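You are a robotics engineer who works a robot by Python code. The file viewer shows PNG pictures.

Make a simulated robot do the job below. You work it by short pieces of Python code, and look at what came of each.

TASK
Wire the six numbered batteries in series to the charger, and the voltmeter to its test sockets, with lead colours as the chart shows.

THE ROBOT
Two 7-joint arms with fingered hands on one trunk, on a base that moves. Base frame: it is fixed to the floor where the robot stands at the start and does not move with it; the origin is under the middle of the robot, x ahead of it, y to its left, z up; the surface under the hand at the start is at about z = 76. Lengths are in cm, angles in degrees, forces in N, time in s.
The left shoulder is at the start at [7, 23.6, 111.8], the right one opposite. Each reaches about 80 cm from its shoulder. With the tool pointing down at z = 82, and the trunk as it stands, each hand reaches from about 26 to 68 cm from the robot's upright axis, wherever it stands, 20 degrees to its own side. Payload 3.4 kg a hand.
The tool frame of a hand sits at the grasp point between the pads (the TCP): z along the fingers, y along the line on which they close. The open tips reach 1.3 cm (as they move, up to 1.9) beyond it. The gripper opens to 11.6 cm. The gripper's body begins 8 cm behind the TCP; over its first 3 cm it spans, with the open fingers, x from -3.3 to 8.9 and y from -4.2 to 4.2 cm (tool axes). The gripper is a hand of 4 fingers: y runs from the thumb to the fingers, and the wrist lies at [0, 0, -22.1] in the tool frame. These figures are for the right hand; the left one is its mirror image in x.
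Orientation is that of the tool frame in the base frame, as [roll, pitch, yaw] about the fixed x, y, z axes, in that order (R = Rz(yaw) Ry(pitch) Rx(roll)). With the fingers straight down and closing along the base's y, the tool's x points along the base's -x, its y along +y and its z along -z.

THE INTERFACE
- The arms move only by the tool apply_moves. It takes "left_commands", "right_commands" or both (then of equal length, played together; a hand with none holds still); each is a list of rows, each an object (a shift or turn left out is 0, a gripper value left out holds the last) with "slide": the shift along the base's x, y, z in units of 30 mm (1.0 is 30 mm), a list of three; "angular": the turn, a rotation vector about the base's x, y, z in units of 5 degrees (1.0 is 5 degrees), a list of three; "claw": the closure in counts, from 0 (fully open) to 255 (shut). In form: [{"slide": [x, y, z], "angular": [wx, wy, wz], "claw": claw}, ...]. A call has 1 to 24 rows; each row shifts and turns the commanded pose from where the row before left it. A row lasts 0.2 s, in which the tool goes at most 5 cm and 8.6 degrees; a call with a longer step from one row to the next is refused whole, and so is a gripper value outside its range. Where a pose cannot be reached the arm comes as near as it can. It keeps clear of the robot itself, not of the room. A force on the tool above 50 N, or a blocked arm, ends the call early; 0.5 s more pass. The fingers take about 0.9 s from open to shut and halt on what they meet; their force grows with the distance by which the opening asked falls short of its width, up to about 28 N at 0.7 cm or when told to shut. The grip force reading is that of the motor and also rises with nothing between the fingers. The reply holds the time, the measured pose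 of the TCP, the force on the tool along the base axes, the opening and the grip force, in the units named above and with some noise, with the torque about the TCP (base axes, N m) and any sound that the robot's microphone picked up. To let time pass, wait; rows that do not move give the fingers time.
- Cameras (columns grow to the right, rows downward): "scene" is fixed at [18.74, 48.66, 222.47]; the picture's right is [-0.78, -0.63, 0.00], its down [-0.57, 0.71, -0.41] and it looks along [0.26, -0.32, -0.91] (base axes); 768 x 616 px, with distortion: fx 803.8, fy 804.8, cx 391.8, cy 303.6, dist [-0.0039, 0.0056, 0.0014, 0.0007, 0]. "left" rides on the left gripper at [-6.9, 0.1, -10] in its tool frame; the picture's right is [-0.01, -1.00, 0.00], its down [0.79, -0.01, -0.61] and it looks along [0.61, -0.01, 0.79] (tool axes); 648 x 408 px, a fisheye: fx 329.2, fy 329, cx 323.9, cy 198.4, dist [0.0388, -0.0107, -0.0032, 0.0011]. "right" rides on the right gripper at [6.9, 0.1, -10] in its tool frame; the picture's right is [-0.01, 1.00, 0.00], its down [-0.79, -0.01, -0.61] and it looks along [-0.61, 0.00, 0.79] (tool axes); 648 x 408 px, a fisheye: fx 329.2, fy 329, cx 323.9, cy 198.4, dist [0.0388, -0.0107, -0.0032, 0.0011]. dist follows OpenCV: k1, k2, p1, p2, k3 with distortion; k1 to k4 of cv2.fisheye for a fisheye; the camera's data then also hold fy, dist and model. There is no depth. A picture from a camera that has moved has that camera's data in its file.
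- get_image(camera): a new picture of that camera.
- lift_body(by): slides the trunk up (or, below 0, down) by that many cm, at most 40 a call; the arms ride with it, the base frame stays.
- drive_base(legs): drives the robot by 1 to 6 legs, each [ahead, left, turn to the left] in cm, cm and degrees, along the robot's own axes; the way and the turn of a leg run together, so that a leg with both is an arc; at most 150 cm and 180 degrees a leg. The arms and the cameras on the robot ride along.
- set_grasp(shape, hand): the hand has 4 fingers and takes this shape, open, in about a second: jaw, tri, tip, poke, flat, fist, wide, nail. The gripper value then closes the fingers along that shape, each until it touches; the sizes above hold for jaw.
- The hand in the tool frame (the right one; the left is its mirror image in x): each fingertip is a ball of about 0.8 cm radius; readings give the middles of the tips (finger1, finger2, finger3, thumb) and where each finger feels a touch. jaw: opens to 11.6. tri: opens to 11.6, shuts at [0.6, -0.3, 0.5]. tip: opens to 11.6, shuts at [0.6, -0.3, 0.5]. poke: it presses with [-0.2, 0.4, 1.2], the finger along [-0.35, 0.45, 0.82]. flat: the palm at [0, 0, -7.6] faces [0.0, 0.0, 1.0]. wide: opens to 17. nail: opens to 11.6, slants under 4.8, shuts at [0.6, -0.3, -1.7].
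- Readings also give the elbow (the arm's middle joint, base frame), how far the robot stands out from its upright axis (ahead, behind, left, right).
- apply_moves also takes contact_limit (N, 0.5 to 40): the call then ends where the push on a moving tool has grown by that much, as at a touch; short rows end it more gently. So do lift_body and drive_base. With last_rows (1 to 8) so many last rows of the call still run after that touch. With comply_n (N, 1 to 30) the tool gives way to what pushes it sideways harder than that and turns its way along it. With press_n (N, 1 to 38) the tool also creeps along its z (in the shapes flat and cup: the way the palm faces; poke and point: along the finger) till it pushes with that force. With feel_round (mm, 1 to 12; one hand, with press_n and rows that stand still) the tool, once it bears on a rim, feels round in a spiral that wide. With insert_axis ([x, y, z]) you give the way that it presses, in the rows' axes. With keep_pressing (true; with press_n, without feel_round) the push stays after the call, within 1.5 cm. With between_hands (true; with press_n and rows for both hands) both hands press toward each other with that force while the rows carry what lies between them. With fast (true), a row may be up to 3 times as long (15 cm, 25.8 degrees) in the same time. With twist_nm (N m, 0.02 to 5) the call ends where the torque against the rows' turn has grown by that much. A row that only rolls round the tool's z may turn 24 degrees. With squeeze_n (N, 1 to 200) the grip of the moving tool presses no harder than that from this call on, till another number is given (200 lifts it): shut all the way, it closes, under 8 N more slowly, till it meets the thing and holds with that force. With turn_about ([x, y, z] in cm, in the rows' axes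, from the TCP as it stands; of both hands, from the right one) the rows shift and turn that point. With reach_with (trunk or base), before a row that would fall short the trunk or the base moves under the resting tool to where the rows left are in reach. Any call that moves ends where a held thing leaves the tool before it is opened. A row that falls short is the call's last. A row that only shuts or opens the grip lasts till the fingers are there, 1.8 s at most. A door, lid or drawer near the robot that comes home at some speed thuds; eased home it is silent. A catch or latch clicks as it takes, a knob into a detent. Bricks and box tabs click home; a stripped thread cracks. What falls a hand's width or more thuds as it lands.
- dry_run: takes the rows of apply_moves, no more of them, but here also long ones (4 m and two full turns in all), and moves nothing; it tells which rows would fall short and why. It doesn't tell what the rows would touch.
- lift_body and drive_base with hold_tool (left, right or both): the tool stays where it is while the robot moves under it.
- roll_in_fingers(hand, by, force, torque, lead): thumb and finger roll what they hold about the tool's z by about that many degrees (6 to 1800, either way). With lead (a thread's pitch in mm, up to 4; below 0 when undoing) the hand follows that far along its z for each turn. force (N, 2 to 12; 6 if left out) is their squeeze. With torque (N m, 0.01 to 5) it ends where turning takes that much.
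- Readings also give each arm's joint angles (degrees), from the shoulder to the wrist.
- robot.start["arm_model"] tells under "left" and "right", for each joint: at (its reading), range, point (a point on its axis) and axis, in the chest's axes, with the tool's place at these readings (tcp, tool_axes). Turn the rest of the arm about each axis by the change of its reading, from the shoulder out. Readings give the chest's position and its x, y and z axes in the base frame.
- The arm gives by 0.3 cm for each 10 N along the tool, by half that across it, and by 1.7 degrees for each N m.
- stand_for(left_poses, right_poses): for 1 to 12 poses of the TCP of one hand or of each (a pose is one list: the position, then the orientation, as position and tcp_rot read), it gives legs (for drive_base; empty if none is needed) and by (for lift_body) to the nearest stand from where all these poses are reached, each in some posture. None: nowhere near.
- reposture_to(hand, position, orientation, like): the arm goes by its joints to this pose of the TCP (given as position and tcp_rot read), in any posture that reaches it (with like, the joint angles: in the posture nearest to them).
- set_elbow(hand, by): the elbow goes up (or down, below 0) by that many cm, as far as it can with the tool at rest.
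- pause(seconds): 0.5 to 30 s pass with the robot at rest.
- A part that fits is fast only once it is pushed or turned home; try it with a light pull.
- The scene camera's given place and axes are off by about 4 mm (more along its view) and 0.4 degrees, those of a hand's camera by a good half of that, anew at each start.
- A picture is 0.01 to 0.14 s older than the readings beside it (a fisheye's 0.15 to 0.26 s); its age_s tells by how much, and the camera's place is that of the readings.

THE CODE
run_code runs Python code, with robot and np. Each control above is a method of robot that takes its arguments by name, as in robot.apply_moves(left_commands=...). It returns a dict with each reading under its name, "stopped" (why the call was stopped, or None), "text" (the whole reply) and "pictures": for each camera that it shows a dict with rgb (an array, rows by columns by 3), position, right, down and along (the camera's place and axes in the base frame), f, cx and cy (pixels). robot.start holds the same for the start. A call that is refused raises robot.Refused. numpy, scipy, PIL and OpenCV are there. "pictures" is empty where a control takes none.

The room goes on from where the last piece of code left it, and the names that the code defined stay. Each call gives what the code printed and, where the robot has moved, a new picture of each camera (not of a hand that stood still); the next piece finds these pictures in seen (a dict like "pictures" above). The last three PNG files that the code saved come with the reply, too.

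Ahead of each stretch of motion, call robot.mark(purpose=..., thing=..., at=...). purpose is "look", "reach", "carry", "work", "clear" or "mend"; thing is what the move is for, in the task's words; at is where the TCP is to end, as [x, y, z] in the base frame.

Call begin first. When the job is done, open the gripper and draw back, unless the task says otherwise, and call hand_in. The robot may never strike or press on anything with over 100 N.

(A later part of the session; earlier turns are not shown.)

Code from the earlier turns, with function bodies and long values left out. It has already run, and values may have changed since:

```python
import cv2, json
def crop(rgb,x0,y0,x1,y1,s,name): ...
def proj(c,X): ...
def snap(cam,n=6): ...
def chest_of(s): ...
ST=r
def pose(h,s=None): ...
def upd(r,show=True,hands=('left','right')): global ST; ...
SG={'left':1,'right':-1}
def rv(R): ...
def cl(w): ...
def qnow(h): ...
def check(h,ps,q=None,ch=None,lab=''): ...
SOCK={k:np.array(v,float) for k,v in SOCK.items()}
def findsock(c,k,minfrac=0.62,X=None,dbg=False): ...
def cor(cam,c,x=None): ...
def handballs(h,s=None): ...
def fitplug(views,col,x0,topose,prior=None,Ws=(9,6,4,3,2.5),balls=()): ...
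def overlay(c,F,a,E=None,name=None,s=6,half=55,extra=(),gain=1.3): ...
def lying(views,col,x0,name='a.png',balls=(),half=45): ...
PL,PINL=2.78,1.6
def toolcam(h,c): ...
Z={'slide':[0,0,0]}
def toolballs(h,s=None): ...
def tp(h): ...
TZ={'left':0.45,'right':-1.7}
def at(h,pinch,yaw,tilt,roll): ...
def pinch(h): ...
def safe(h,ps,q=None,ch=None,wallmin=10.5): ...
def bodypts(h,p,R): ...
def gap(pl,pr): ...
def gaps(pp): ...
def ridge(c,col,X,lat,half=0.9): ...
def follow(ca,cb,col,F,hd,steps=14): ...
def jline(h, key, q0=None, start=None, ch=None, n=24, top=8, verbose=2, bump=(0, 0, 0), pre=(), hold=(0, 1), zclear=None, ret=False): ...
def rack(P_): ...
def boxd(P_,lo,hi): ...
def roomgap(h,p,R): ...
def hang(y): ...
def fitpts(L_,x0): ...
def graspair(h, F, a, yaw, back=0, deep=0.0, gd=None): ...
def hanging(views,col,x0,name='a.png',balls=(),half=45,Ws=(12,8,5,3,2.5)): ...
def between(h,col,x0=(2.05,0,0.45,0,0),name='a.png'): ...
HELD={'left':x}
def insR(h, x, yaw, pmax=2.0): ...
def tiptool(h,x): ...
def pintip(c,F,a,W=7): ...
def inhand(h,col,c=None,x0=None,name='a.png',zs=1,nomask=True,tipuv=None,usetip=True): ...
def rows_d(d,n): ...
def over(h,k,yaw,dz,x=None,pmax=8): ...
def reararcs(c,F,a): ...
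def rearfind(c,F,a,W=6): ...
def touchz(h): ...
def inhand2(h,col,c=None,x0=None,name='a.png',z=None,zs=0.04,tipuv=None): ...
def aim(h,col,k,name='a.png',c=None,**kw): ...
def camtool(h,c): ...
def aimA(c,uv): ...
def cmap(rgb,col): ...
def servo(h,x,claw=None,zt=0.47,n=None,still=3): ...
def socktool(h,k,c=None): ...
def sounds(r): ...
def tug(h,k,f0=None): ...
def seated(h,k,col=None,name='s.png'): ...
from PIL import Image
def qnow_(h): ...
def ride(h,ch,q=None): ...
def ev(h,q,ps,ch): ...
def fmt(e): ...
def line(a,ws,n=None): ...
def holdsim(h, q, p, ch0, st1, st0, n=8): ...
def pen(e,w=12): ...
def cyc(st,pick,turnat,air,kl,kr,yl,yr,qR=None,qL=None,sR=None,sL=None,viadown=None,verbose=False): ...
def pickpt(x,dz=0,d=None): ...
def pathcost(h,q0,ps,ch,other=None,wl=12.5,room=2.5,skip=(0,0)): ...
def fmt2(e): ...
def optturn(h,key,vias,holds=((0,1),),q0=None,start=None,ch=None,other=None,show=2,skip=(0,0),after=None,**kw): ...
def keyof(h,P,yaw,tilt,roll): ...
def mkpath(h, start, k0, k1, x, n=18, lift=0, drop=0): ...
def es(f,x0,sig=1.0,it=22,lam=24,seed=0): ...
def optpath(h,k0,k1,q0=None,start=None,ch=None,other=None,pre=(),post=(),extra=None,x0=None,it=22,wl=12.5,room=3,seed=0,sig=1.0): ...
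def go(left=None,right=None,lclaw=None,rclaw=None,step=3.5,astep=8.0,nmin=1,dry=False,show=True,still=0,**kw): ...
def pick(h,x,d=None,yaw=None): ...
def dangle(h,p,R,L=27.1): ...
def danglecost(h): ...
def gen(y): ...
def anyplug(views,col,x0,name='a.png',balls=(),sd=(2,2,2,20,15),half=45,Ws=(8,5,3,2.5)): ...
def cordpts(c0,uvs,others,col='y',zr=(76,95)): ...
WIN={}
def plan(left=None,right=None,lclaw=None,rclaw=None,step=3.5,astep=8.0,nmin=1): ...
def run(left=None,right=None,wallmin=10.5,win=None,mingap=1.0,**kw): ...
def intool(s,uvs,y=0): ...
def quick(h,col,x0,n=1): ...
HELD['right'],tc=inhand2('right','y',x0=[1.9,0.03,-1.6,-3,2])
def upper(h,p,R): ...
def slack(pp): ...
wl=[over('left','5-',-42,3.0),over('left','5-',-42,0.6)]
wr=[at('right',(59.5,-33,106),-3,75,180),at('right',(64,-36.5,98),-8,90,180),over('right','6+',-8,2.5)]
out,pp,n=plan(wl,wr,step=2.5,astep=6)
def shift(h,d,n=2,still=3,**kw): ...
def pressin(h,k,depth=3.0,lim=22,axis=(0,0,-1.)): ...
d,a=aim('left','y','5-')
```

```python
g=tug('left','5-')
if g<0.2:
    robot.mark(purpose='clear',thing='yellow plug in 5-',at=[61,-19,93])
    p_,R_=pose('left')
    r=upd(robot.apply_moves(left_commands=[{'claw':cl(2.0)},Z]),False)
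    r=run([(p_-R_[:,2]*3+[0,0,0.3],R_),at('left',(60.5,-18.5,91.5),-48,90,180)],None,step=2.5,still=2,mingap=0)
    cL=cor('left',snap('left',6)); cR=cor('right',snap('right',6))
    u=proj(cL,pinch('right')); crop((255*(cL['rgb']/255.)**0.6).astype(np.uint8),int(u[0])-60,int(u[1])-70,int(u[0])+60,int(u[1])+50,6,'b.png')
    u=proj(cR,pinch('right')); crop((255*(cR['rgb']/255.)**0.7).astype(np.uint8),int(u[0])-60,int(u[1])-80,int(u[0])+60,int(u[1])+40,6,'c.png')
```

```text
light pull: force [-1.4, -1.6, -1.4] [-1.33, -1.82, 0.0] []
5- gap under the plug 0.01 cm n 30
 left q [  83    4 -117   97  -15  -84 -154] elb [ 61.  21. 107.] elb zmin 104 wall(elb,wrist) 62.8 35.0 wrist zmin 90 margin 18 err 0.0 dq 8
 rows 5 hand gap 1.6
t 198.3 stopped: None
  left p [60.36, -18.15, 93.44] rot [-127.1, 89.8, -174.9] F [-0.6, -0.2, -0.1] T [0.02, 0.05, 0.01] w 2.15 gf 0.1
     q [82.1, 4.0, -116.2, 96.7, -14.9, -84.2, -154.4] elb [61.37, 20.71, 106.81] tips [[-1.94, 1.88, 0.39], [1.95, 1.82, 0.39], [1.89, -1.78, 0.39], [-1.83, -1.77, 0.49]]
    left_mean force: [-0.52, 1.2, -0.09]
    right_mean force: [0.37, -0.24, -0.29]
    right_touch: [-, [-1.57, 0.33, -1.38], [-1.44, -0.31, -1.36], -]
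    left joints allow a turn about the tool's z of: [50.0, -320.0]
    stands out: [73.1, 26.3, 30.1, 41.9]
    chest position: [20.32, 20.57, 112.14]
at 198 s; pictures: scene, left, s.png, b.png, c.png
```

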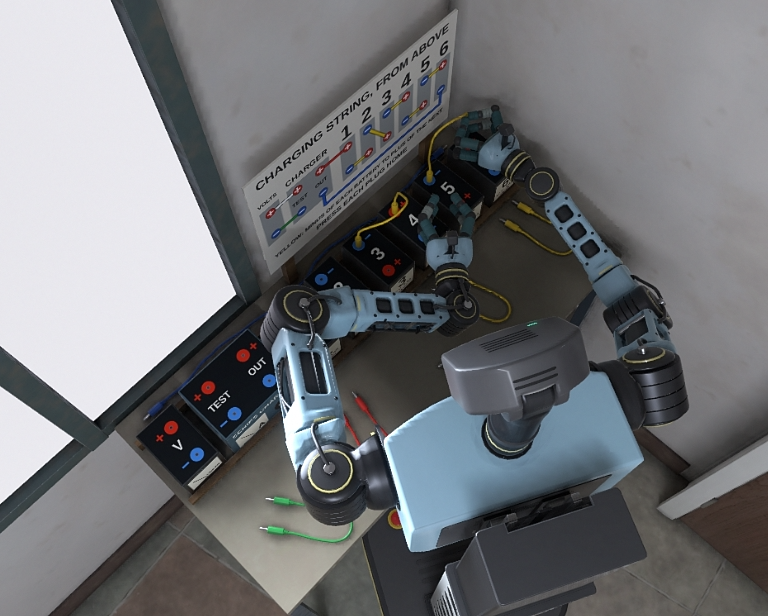

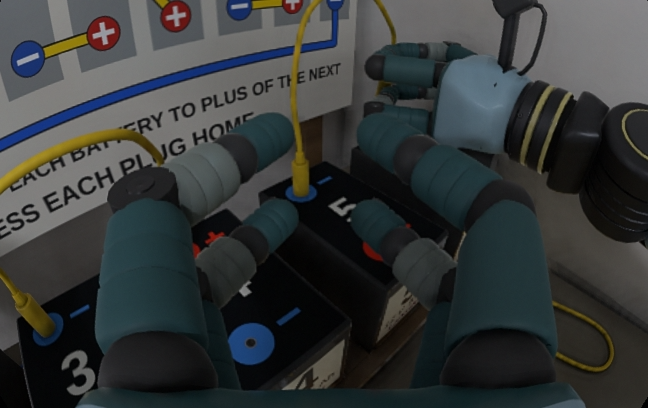

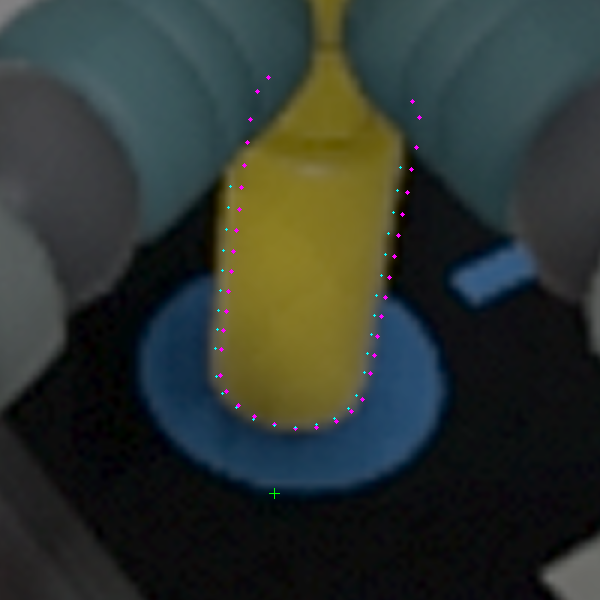

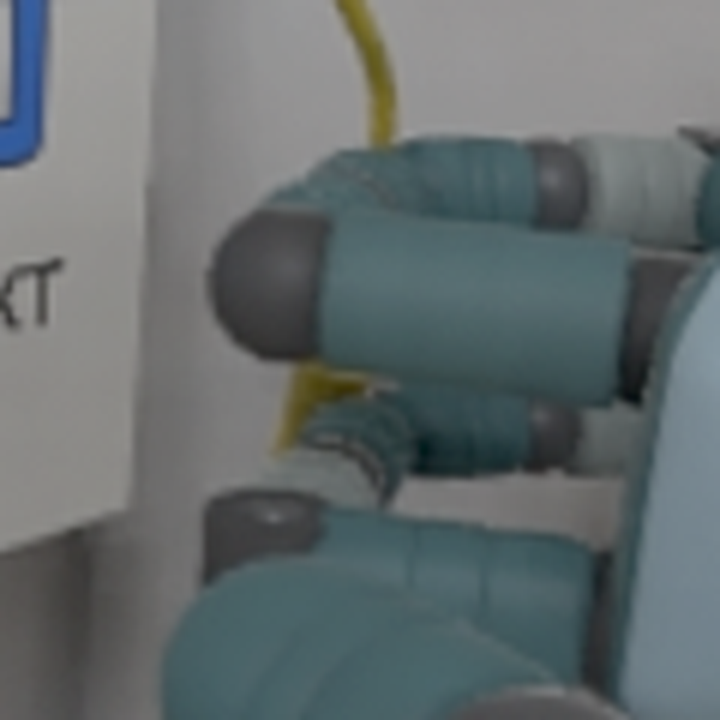

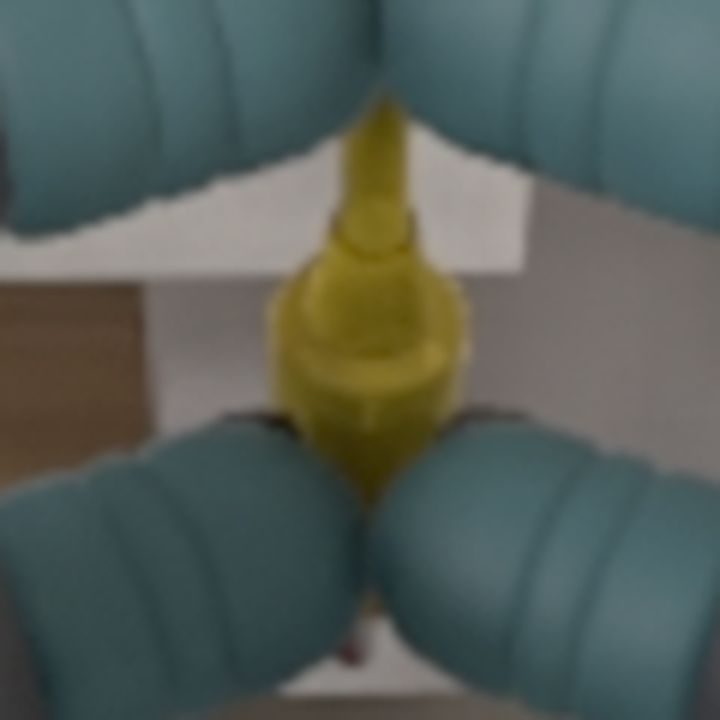

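```python
c=snap('right',10); tc=cor('right',toolcam('right',c)); u=proj(cR,pinch('right')); o=np.array([int(u[0])-60,int(u[1])-80])
def px(a,b): return o+(np.array([a,b])+0.5)/6-0.5
def fit_lean(tc,tipuv,x0,col='y',name='a.png'):
    T=np.array(ST['right_fingertips']); balls=T[T[:,0]<0]; x0=np.array(x0,float)
    def pr(y):
        F,a=tp('right')(y); r=[(y-x0)/[1,0.5,1,20,25],np.tile((proj(tc,F+a*(PINL-0.2))-tipuv)/0.8,4)]
        for b in balls: v=b-F; r.append([(np.linalg.norm(v-a*(v@a))-1.38)/0.05])
        return np.concatenate(r)
    x,E,s=fitplug([tc],col,x0,tp('right'),prior=pr,balls=[(b,rb-0.1) for b,rb in toolballs('right')],Ws=(8,5,3,2.5)); F,a=tp('right')(x)
    print('d %.2f y %.2f z %.2f yaw %.1f pitch %.1f'%tuple(x),'tip',F+a*PINL,'sleeve end',F-a*3.55,'n',len(E[0][0]),s.fun[-2:]); overlay(tc,F,a,E[0],name,half=60,gain=1.5); return x
print(ST['right_fingertips'])
xl=fit_lean(tc,px(348,645),[1.4,0,-0.6,-3,28])
p_,R_=pose('right'); F,a=tp('right')(xl); overlay(cL,p_+R_@F,R_@a,None,'b.png',half=40,gain=1.8)
```

```text
[[1.89, 0.79, -1.69], [-1.89, 0.78, -1.94], [-1.91, -0.82, -2.0], [1.88, -0.61, -1.67]]
d 1.73 y 0.01 z -0.76 yaw -2.9 pitch 11.2 tip [-5.16 -0.16 -0.11] sleeve end [-0.11  0.1  -1.11] n 16 [0.08 2.04]
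at 198 s; pictures: a.png, b.png
```

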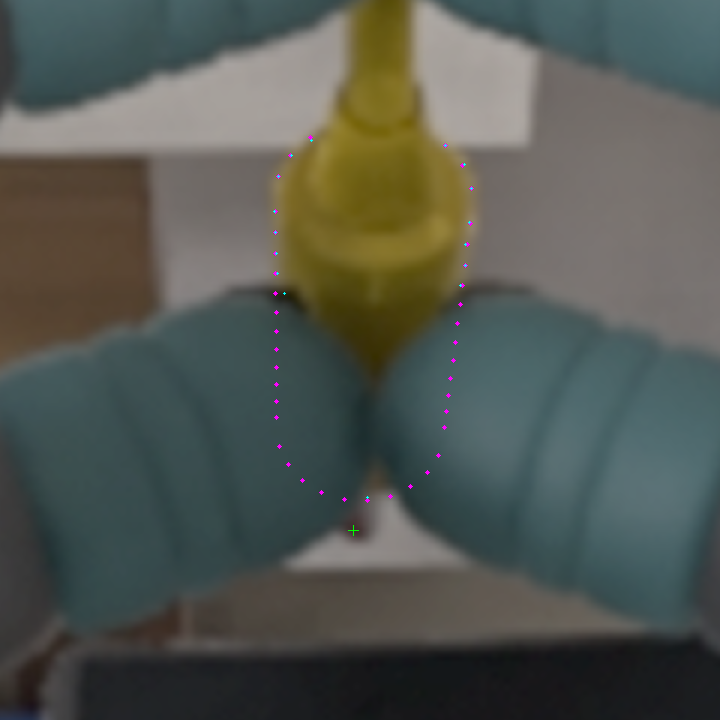

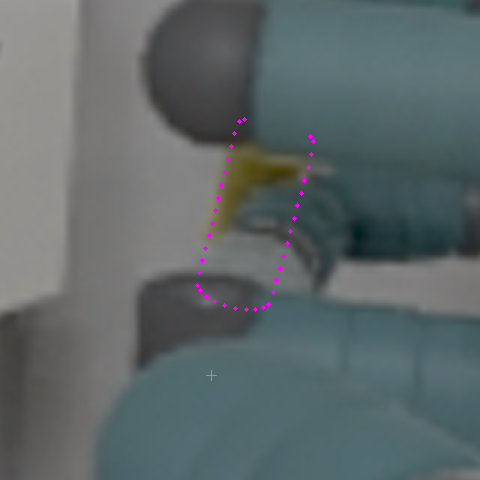

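```python
HELD['right']=xl
w=over('right','6+',-8,0.8); print(w[0],roomgap('right',*w))
robot.mark(purpose='carry',thing='yellow plug into 6+',at=w[0].round(1).tolist())
r=run([pose('left')],[w],lclaw=cl(6.5),step=1.0,astep=4,still=3)
cL=cor('left',snap('left',8)); c=snap('right',8); cR=cor('right',c)
def zoom(c,X,half=30,gam=0.55,s=None):
    u=proj(c,X); x0,y0=int(u[0])-half,int(u[1])-half; s=s or 720//(2*half)
    im=cv2.resize((255*(c['rgb']/255.)**gam).astype(np.uint8)[y0:y0+2*half,x0:x0+2*half],None,fx=s,fy=s,interpolation=cv2.INTER_CUBIC); return im,(lambda a,b:np.array([x0,y0])+(np.array([a,b])+0.5)/s-0.5),(lambda uv:((np.array(uv)-[x0,y0]+0.5)*s-0.5))
def two(k,tip=None,name='a.png',halves=(20,36)):
    ims=[];fs=[]
    for c_,hf in zip((cL,cR),halves):
        im,f,g=zoom(c_,SOCK[k]+[0,0,0.8],hf); fs.append(f)
        for X,colr in ((SOCK[k],(255,255,255)),(tip,(0,255,0))):
            if X is not None: cv2.drawMarker(im,tuple(int(v) for v in g(proj(c_,X))),colr,cv2.MARKER_CROSS,10,1)
        ims.append(im)
    Image.fromarray(np.hstack(ims)).save(name); return fs
p_,R_=pose('right'); fs=two('6+',p_+R_@tiptool('right',xl)); print(findsock(cL,'6+',0.3),findsock(cR,'6+',0.3))
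```

```text
[ 69.17 -36.01  90.86] 2.525578454463981
 left q [  82    4 -116   97  -15  -84 -154] elb [ 61.  21. 107.] elb zmin 107 wall(elb,wrist) 65.9 42.4 wrist zmin 94 margin 18 err 0.0 dq 0
 right q [ 41  37 -42  76  65 -14  73] elb [ 18. -24.  96.] elb zmin 95 wall(elb,wrist) 16.9 11.1 wrist zmin 93 margin 57 err 0.0 dq 26
 rows 3 hand gap 8.6
t 199.5 stopped: None
  left p [60.36, -18.14, 93.45] rot [-94.4, 90.0, -142.2] F [-0.5, 0.5, 0.4] T [0.01, 0.01, -0.03] w 6.4 gf 0.1
     q [82.1, 4.0, -116.3, 96.7, -15.0, -84.3, -154.4] elb [61.37, 20.71, 106.81] tips [[-1.84, 4.01, 0.42], [1.86, 3.98, 0.43], [1.91, -3.94, 0.5], [-1.86, -3.98, 0.53]]
  right p [68.9, -36.07, 90.89] rot [165.2, -78.5, 6.8] F [-0.3, 0.1, 0.6] T [0.0, 0.01, 0.01] w 0.02 gf 5.1
     q [39.4, 36.0, -39.5, 76.8, 66.3, -14.7, 69.4] elb [17.65, -23.67, 95.53] tips [[1.89, 0.79, -1.69], [-1.89, 0.78, -1.94], [-1.91, -0.82, -2.0], [1.88, -0.61, -1.67]]
    left_mean force: [0.36, -0.27, -0.5]
    right_mean force: [0.09, -0.11, -0.24]
    right_touch: [-, -, [-1.45, -0.3, -1.45], -]
    left joints allow a turn about the tool's z of: [50.0, -320.0]
    right joints allow a turn about the tool's z of: [150.0, -360.0]
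    stands out: [72.5, 26.3, 30.1, 45.9]
    chest position: [20.31, 20.56, 112.14]
(array([386.18, 149.04]), array([ 67.85, -35.65,  85.02]), np.float64(1.2107635993431825), 0.5833333333333334) (array([319.03, 282.31]), array([ 67.99, -36.11,  85.02]), np.float64(1.19733711915436), 0.4722222222222222)
at 200 s; pictures: scene, right, left, a.png
```

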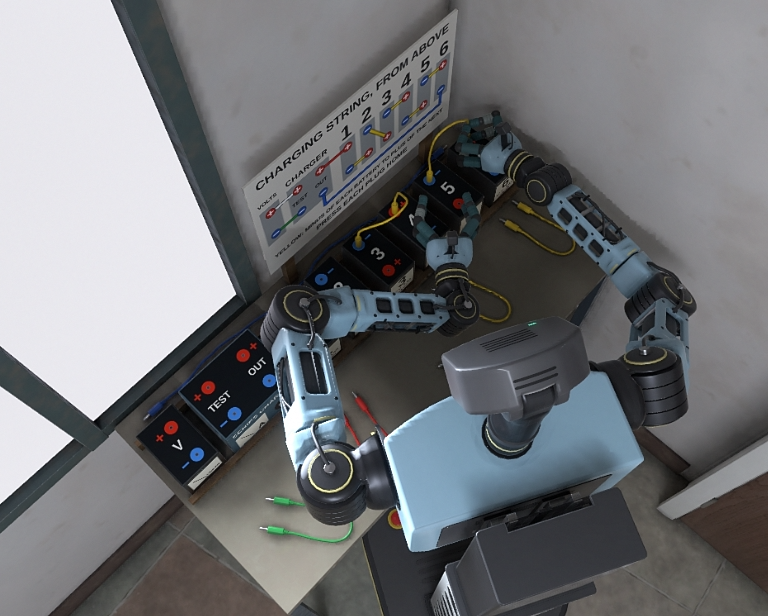

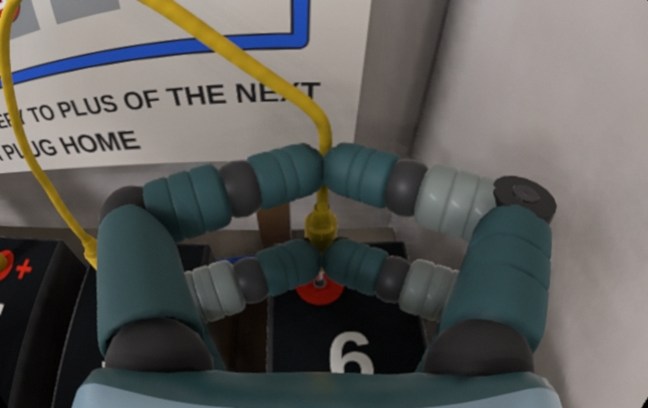

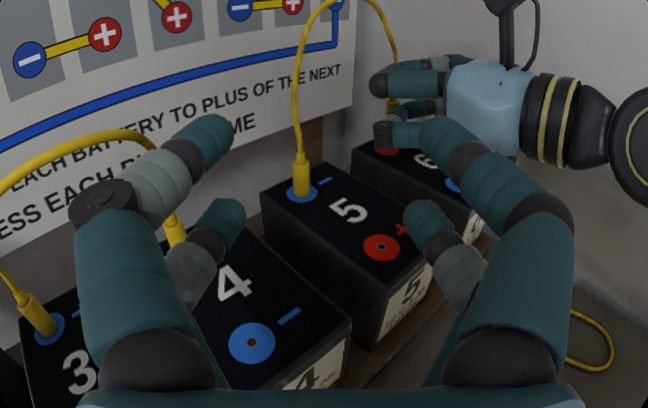

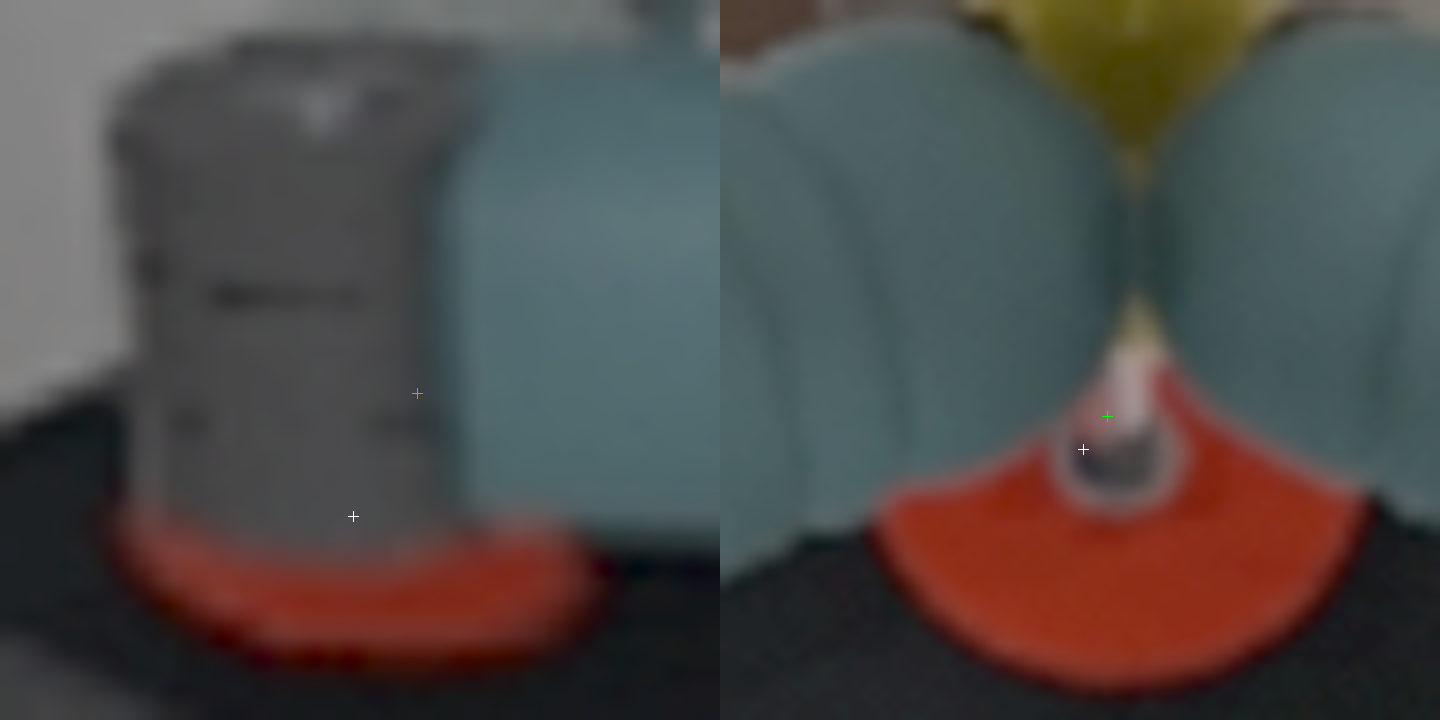

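```python
def aim_lean(k,tipuv=None):
    global xl,cR
    c=snap('right',10); cw,tc,p,R=camtool('right',c); cR=cw
    F,a=tp('right')(xl); tipuv=proj(tc,F+a*(PINL-0.2)) if tipuv is None else tipuv
    xl=fit_lean(tc,tipuv,xl,name=None); F,a=tp('right')(xl); tip=p+R@(F+a*PINL); f=findsock(cw,k,0.3); print('tip',tip,'axis',R@a,'socket',f[1],f[3],'=>',f[1]-tip)
    im,f_,g=zoom(cw,SOCK[k]+[0,0,0.4],20)
    for X,colr in ((f[1],(255,255,255)),(tip,(0,255,0)),(np.r_[tip[:2],SOCK[k][2]],(0,255,255))): cv2.drawMarker(im,tuple(int(v) for v in g(proj(cw,X))),colr,cv2.MARKER_CROSS,10,1)
    Image.fromarray(im).save('a.png'); return f[1]-tip
d=aim_lean('6+',fs[1](1112-720,402))
shift('right',[d[0],d[1],d[2]+0.3])
d=aim_lean('6+')
```

```text
d 1.75 y 0.01 z -0.75 yaw -2.0 pitch 10.8 tip [-5.19 -0.1  -0.13] sleeve end [-0.13  0.07 -1.09] n 16 [0.23 2.12]
tip [ 67.77 -36.03  85.83] axis [-0.01 -0.02 -1.  ] socket [ 67.99 -36.11  85.02] 0.4722222222222222 => [ 0.21 -0.07 -0.82]
d 1.74 y 0.01 z -0.75 yaw -2.0 pitch 10.8 tip [-5.18 -0.1  -0.13] sleeve end [-0.13  0.07 -1.09] n 16 [0.22 2.06]
tip [ 67.96 -36.25  85.26] axis [-0.01 -0.02 -1.  ] socket [ 67.91 -36.11  85.02] 0.4444444444444444 => [-0.05  0.14 -0.24]
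at 201 s; pictures: scene, right, a.png
```

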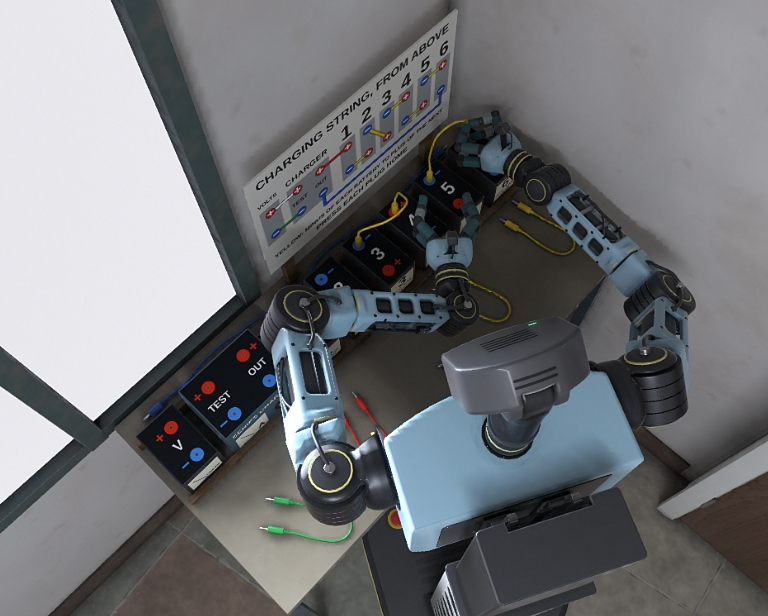

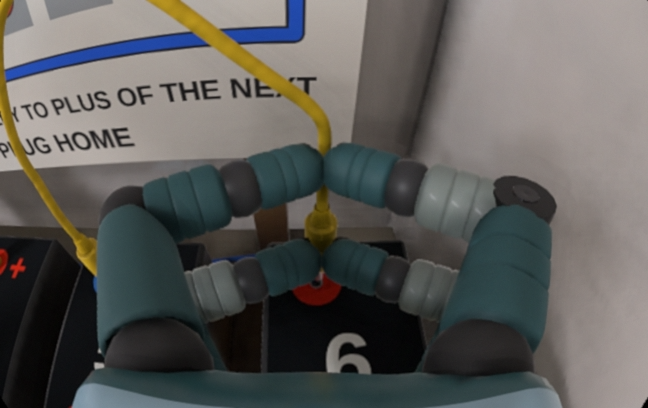

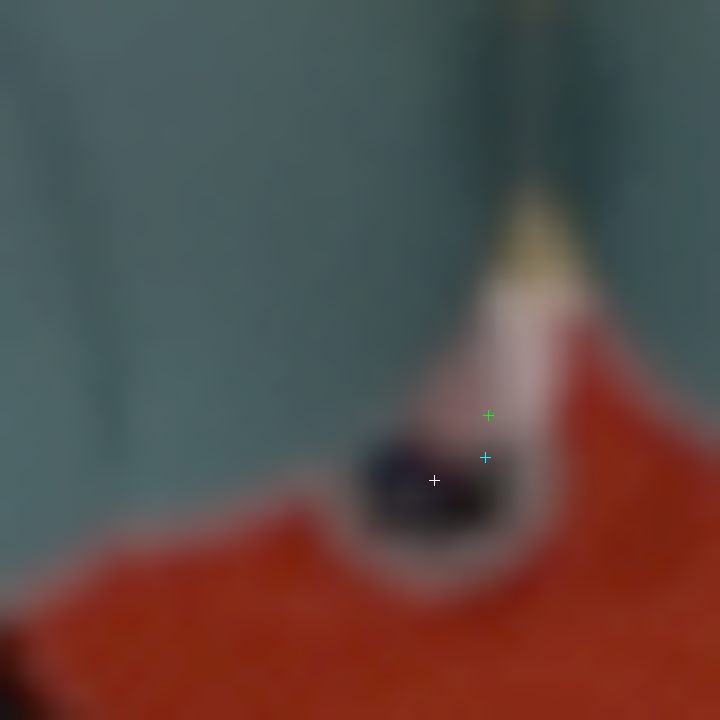

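```python
robot.mark(purpose='work',thing='yellow plug into 6+',at=(pose('right')[0]+[0,0,-1.8]).round(1).tolist())
z0=pose('right')[0][2]
r=upd(robot.apply_moves(right_commands=rows_d([d[0],d[1],0],1)+[Z]+rows_d([0,0,-1.3],7)+[Z]*2,contact_limit=6),True,('right',)); print('went down',z0-r['right_position'][2])
c=snap('right',6); cR=cor('right',c); im,_,_=zoom(cR,SOCK['6+']+[0,0,2],60); Image.fromarray(im).save('a.png')
```

```text
t 203.0 stopped: None
  right p [68.9, -36.19, 89.19] rot [165.2, -78.6, 6.9] F [0.6, 0.0, 3.9] T [0.02, 0.02, 0.01] w 0.02 gf 5.4
     q [40.5, 36.7, -43.9, 74.1, 73.4, -10.7, 64.1] elb [17.89, -24.06, 96.04] tips [[1.89, 0.79, -1.69], [-1.89, 0.78, -1.94], [-1.91, -0.82, -2.0], [1.88, -0.61, -1.67]]
    left_mean force: [0.23, -0.31, 0.5]
    right_mean force: [-0.03, 0.03, 3.06]
    right joints allow a turn about the tool's z of: [150.0, -360.0]
    stands out: [72.5, 26.3, 30.1, 46.0]
    chest position: [20.33, 20.66, 112.32]
went down 1.3500000000000085
at 203 s; pictures: scene, right, left, a.png
```

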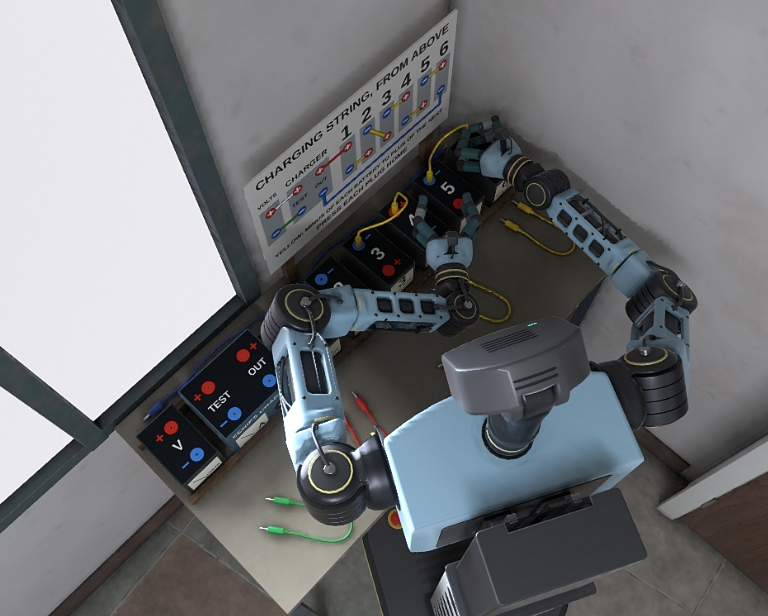

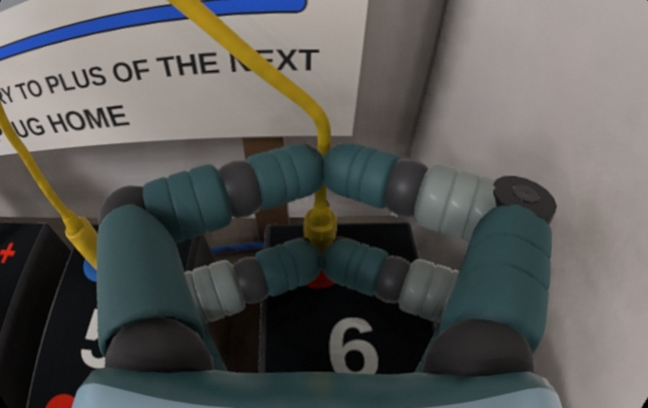

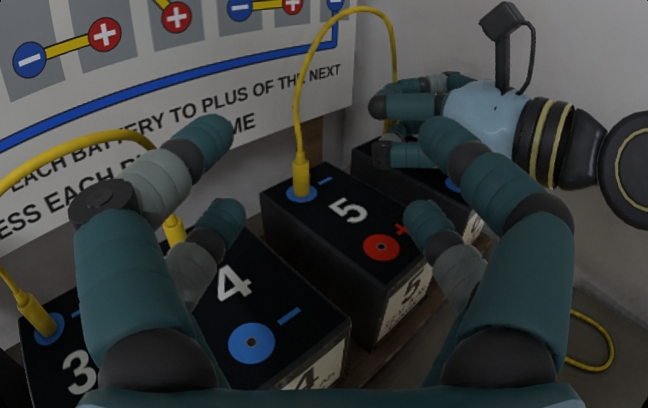

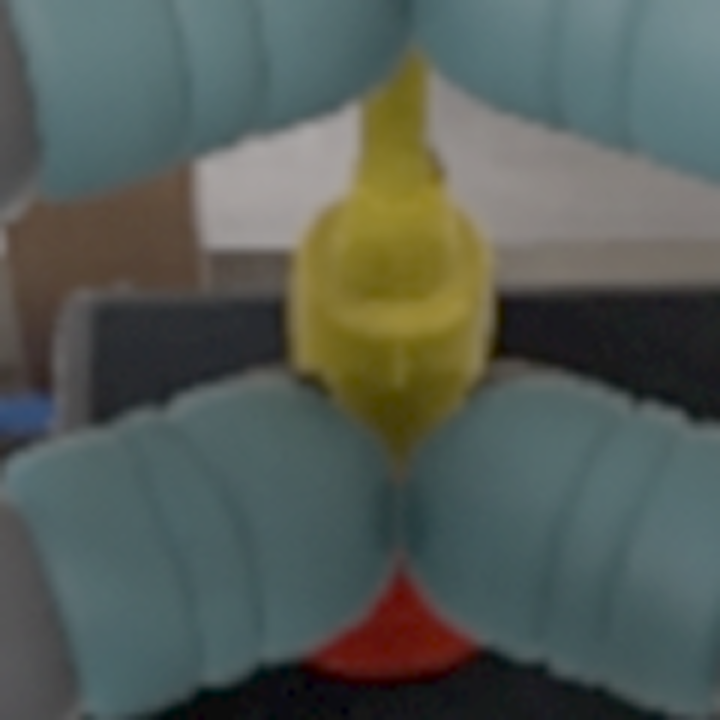

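```python
TZ['right']=-1.72
f=findsock(cR,'6+',0.15); Xs=np.array([67.97,-36.08,85.02])
w=graspair('right',Xs+[0,0,0.8],np.array([0,0,-1.]),-8,gd=3.55)
r=upd(robot.apply_moves(right_commands=[{'claw':cl(2.0)}]),False)
r=run(None,[w],step=0.8,astep=4,still=2)
def standing(h,k,col,name='s.png'):
    c=snap(h,6); cw,tc,p,R=camtool(h,c); f=findsock(cw,k,0.25); Xs=f[1] if f else SOCK[k]
    def m(y):
        a=hang([0,0,0,y[1],y[2]])[1]; return Xs-a*y[0],a
    x,E,s=fitplug([cw],col,[0.8,0,0],m,prior=lambda y:(y-[0.8,0,0])/[1,3,3],balls=[(b,rb-0.1) for b,rb in handballs(h)],Ws=(12,9,6,4,3)); F,a=m(x)
    overlay(cw,F,a,E[0],name,half=60,gain=1.5); Ft=R.T@(F-p); at_=R.T@a
    print(k,'standing: gap %.2f lean %.1f %.1f'%tuple(x),'n',len(E[0][0]),'socket',Xs,'sleeve point in tool',(Ft-at_*3.55).round(2),'rms %.2f'%(0.6*np.sqrt(np.mean(s.fun**2))))
    return x,Ft-at_*3.55,R
xs,St,R_=standing('right','6+','y')
```

```text
right q [ 32  24 -24  70 110 -15  13] elb [ 20. -20.  92.] elb zmin 92 wall(elb,wrist) 17.2 11.2 wrist zmin 91 margin 47 err 0.0 dq 23
 rows 3 hand gap 8.9
t 205.2 stopped: None
  right p [69.64, -36.34, 91.28] rot [-161.8, -89.9, -26.7] F [0.8, 0.6, -0.2] T [0.01, 0.04, 0.01] w 2.1 gf 0.0
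     q [32.1, 24.6, -24.3, 70.2, 109.5, -13.9, 13.5] elb [19.84, -19.93, 91.97] tips [[1.87, 1.8, -1.81], [-1.96, 1.78, -1.79], [-1.89, -1.78, -1.75], [1.85, -1.8, -1.81]]
    left_mean force: [0.28, -0.32, 0.13]
    right_mean force: [-0.42, -0.27, 0.48]
    right joints allow a turn about the tool's z of: [200.0, -190.0]
    stands out: [73.1, 26.3, 30.1, 40.9]
    chest position: [20.28, 20.6, 111.99]
6+ standing: gap 0.73 lean 3.3 -1.8 n 40 socket [ 67.99 -36.06  85.02] sleeve point in tool [-1.76  0.03 -1.83] rms 0.49
at 205 s; pictures: scene, right, left, s.png
```

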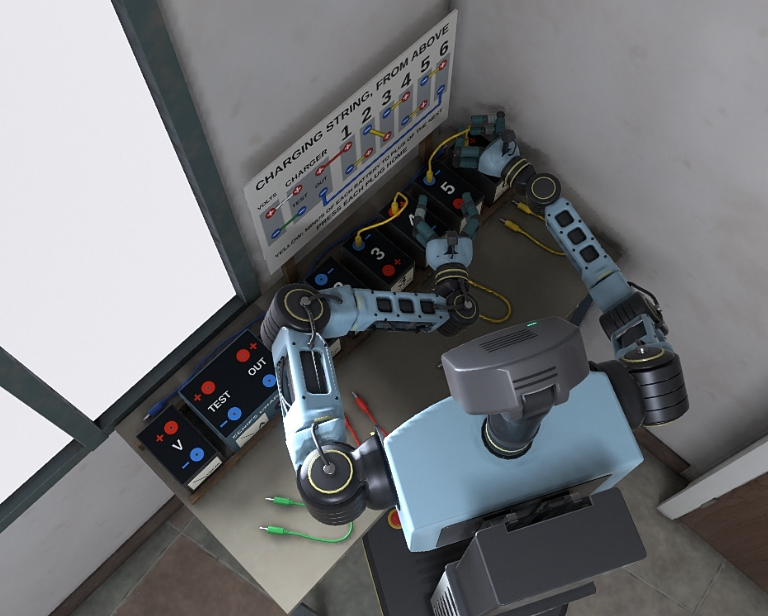

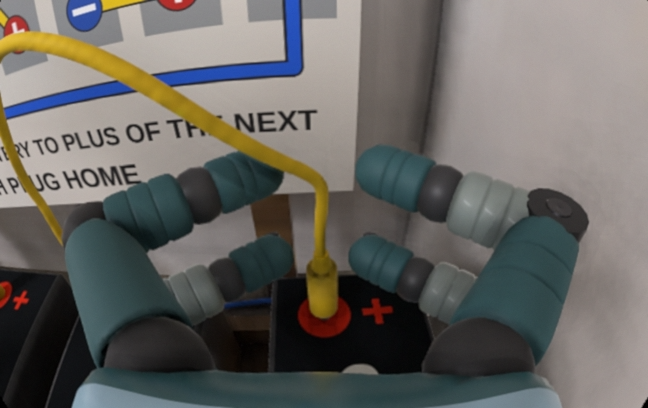

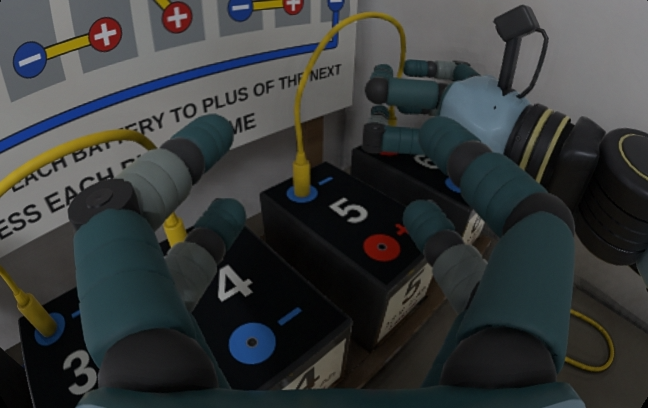

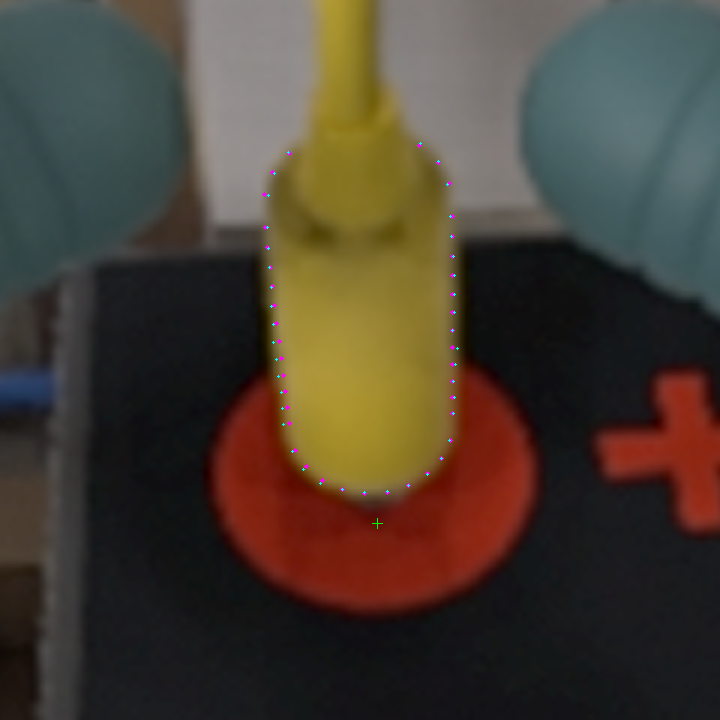

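```python
r=upd(robot.apply_moves(right_commands=[{'claw':255}]+[Z]*2,squeeze_n=15),True,('right',))
T=touchz('right'); print(T)
if abs(T[2]+1.8)<0.3:
    r=pressin('right','6+',1.9)
    if sounds(r): g=tug('right','6+')
```

```text
t 206.8 stopped: None
  right p [69.64, -36.32, 91.31] rot [98.7, -89.9, 72.8] F [0.1, -1.0, 0.9] T [0.0, 0.03, -0.02] w 0.0 gf 14.9
     q [32.0, 24.5, -24.2, 70.2, 109.4, -13.7, 13.6] elb [20.1, -19.99, 92.06] tips [[1.88, 0.88, -1.71], [-1.85, 0.72, -1.72], [-1.94, -0.78, -1.76], [1.87, -0.65, -1.83]]
    left_mean force: [-0.15, -0.04, -0.05]
    right_mean force: [-0.23, -0.02, -0.02]
    right_touch: [-, [-1.83, 0.37, -1.51], [-1.82, -0.26, -1.49], -]
    right joints allow a turn about the tool's z of: [200.0, -190.0]
    stands out: [72.7, 26.3, 30.1, 40.9]
    chest position: [20.27, 20.61, 111.99]
[-1.83  0.05 -1.5 ]
at 207 s; pictures: scene, right
```

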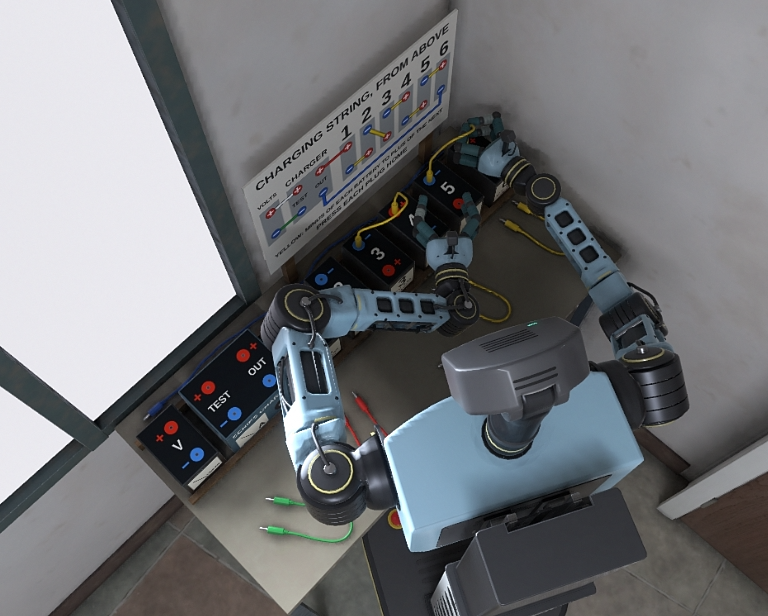

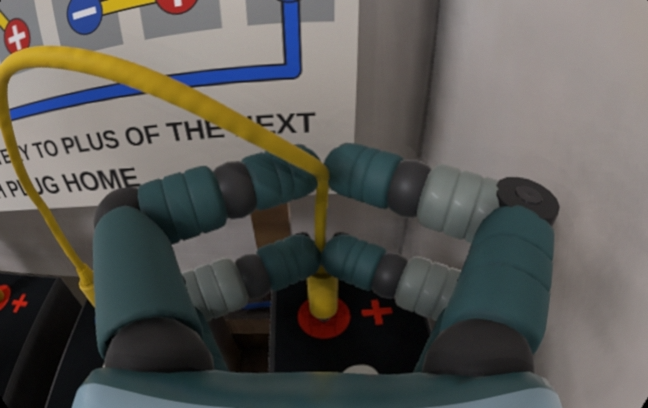

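```python
r=pressin('right','6+',2.0); print(r['right_fingertips'])
if sounds(r): g=tug('right','6+')
```

```text
press: z [69.53, -36.03, 90.16] F [-1.8, -0.5, 21.5] T [0.07, 0.33, -0.01] ['heard: snap'] None [None, [-2.05, 0.36, -1.48], [-1.96, -0.22, -1.46], None]
[[1.88, 0.88, -1.71], [-1.93, 0.81, -1.7], [-1.94, -0.78, -1.76], [1.9, -0.73, -1.68]]
light pull: force [-2.4, -0.5, -0.1] [-3.26, -0.04, 0.47] []
6+ gap under the plug 0.09 cm n 27
at 211 s; pictures: scene, right, left, s.png
```

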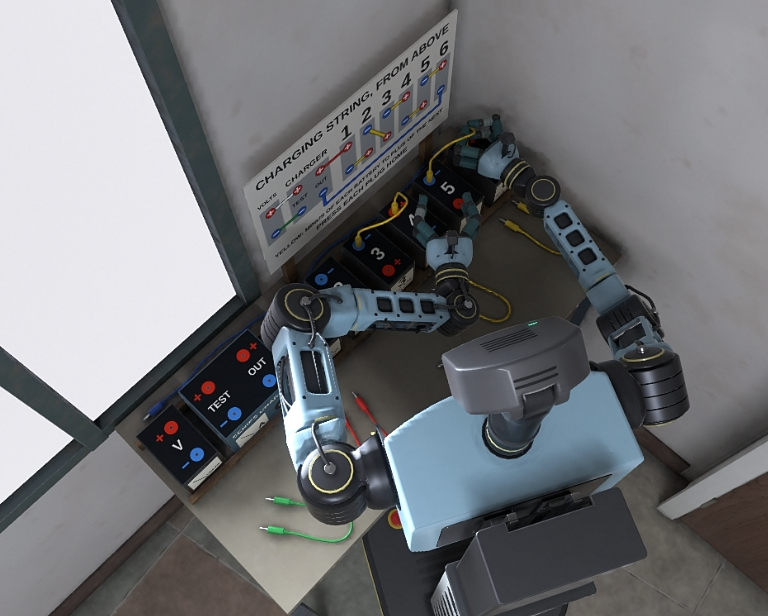

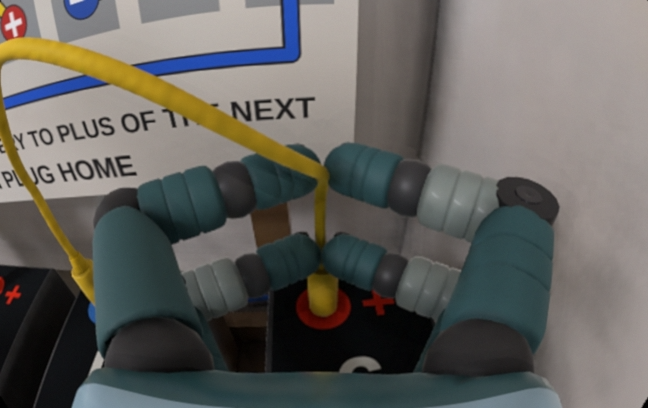

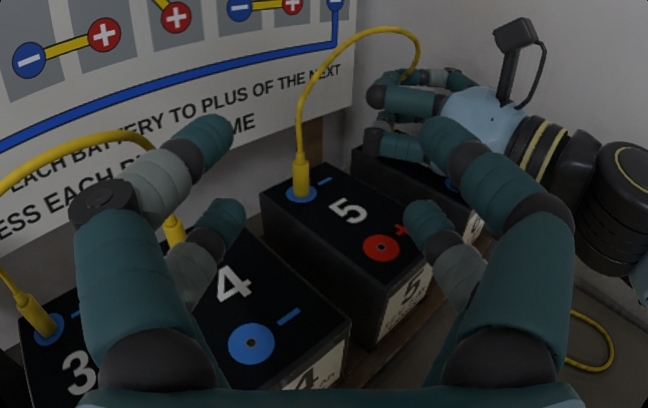

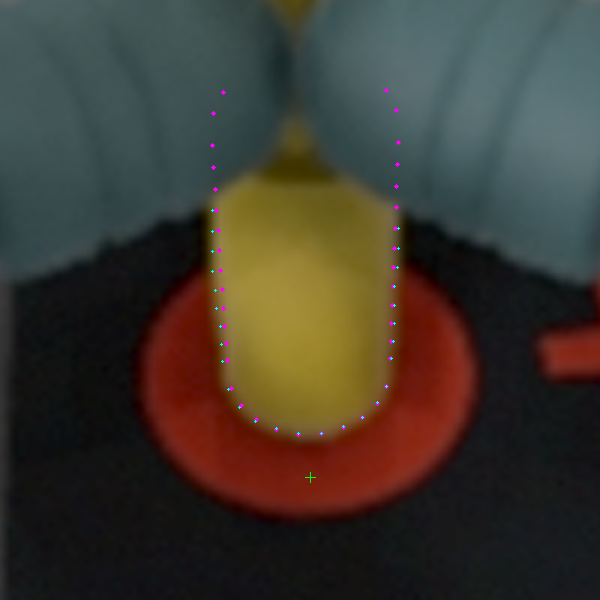

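```python
r=shift('right',[0,0,0.25],1,3); print(r['right_mean force'],sounds(r)); g=seated('right','6+')
def tug(h,k,f0=None):
    f0=f0 or ST[h+'_ft_force'][2]; up=0.058*f0+0.5
    r=upd(robot.apply_moves(**{h+'_commands':rows_d([0,0,up],3)+[Z]*3}),False); print('light pull: force',r.get(h+'_mean force'),sounds(r))
    return seated(h,k)
cs=cor('scene',snap('scene',8)); x5=lying([cs],'y',[53.3,-31.7,2],name='a.png',half=20)
ch=chest_of(ST)
for yl in (-45,-52,-60):
    w=line(pose('left'),[at('left',(56,-8,95),yl,90,180),at('left',(60,-13,95),yl,90,180),at('left',SOCK['4-']+[0,0,6],yl,90,180),at('left',SOCK['4-']+[0,0,2.5],yl,90,180),at('left',SOCK['4-']+[-5,6,7],yl,90,180)])
    print(yl,fmt(ev('left',qnow('left'),w,ch)))
for yr in (-15,-5,5):
    w=line(pose('right'),[at('right',(58,-20,104),yr,90,180),at('right',SOCK['5+']+[0,0,6],yr,90,180),at('right',SOCK['5+']+[0,0,2.5],yr,90,180),at('right',SOCK['5+']+[-5,0,7],yr,90,180)])
    print(yr,fmt(ev('right',qnow('right'),w,ch)))
```

```text
[-1.87, 0.18, -1.65] []
6+ gap under the plug 0.09 cm n 28
plug face [ 53.12 -31.55  76.65] heading 3.6 n [38] rms 0.22
-45 q [  83   11 -121  121  -18 -104 -156] elb [ 63.  24. 107.] zmin 106 wall 66.9 margin 10 err 0.0 dq 8
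-52 q [  85   16 -124  124  -22  -96 -154] elb [ 64.  26. 108.] zmin 107 wall 67.4 margin 16 err 0.0 dq 9
-60 q [  89   22 -127  126  -28  -86 -151] elb [ 65.  28. 110.] zmin 108 wall 68.0 margin 14 err 0.0 dq 10
-15 q [  89   61 -124  121  134   53   38] elb [ 13. -30. 110.] zmin 97 wall 11.1 margin 1 err 0.0 dq 36
-5 q [ 55  69 -86 117 118  29  40] elb [  8. -29. 105.] zmin 95 wall 11.1 margin 2 err 0.0 dq 38
5 q [ 35  67 -60 112  77  14  76] elb [  6. -28. 102.] zmin 93 wall 11.2 margin 11 err 0.0 dq 31
at 212 s; pictures: scene, right, left, s.png, a.png
```

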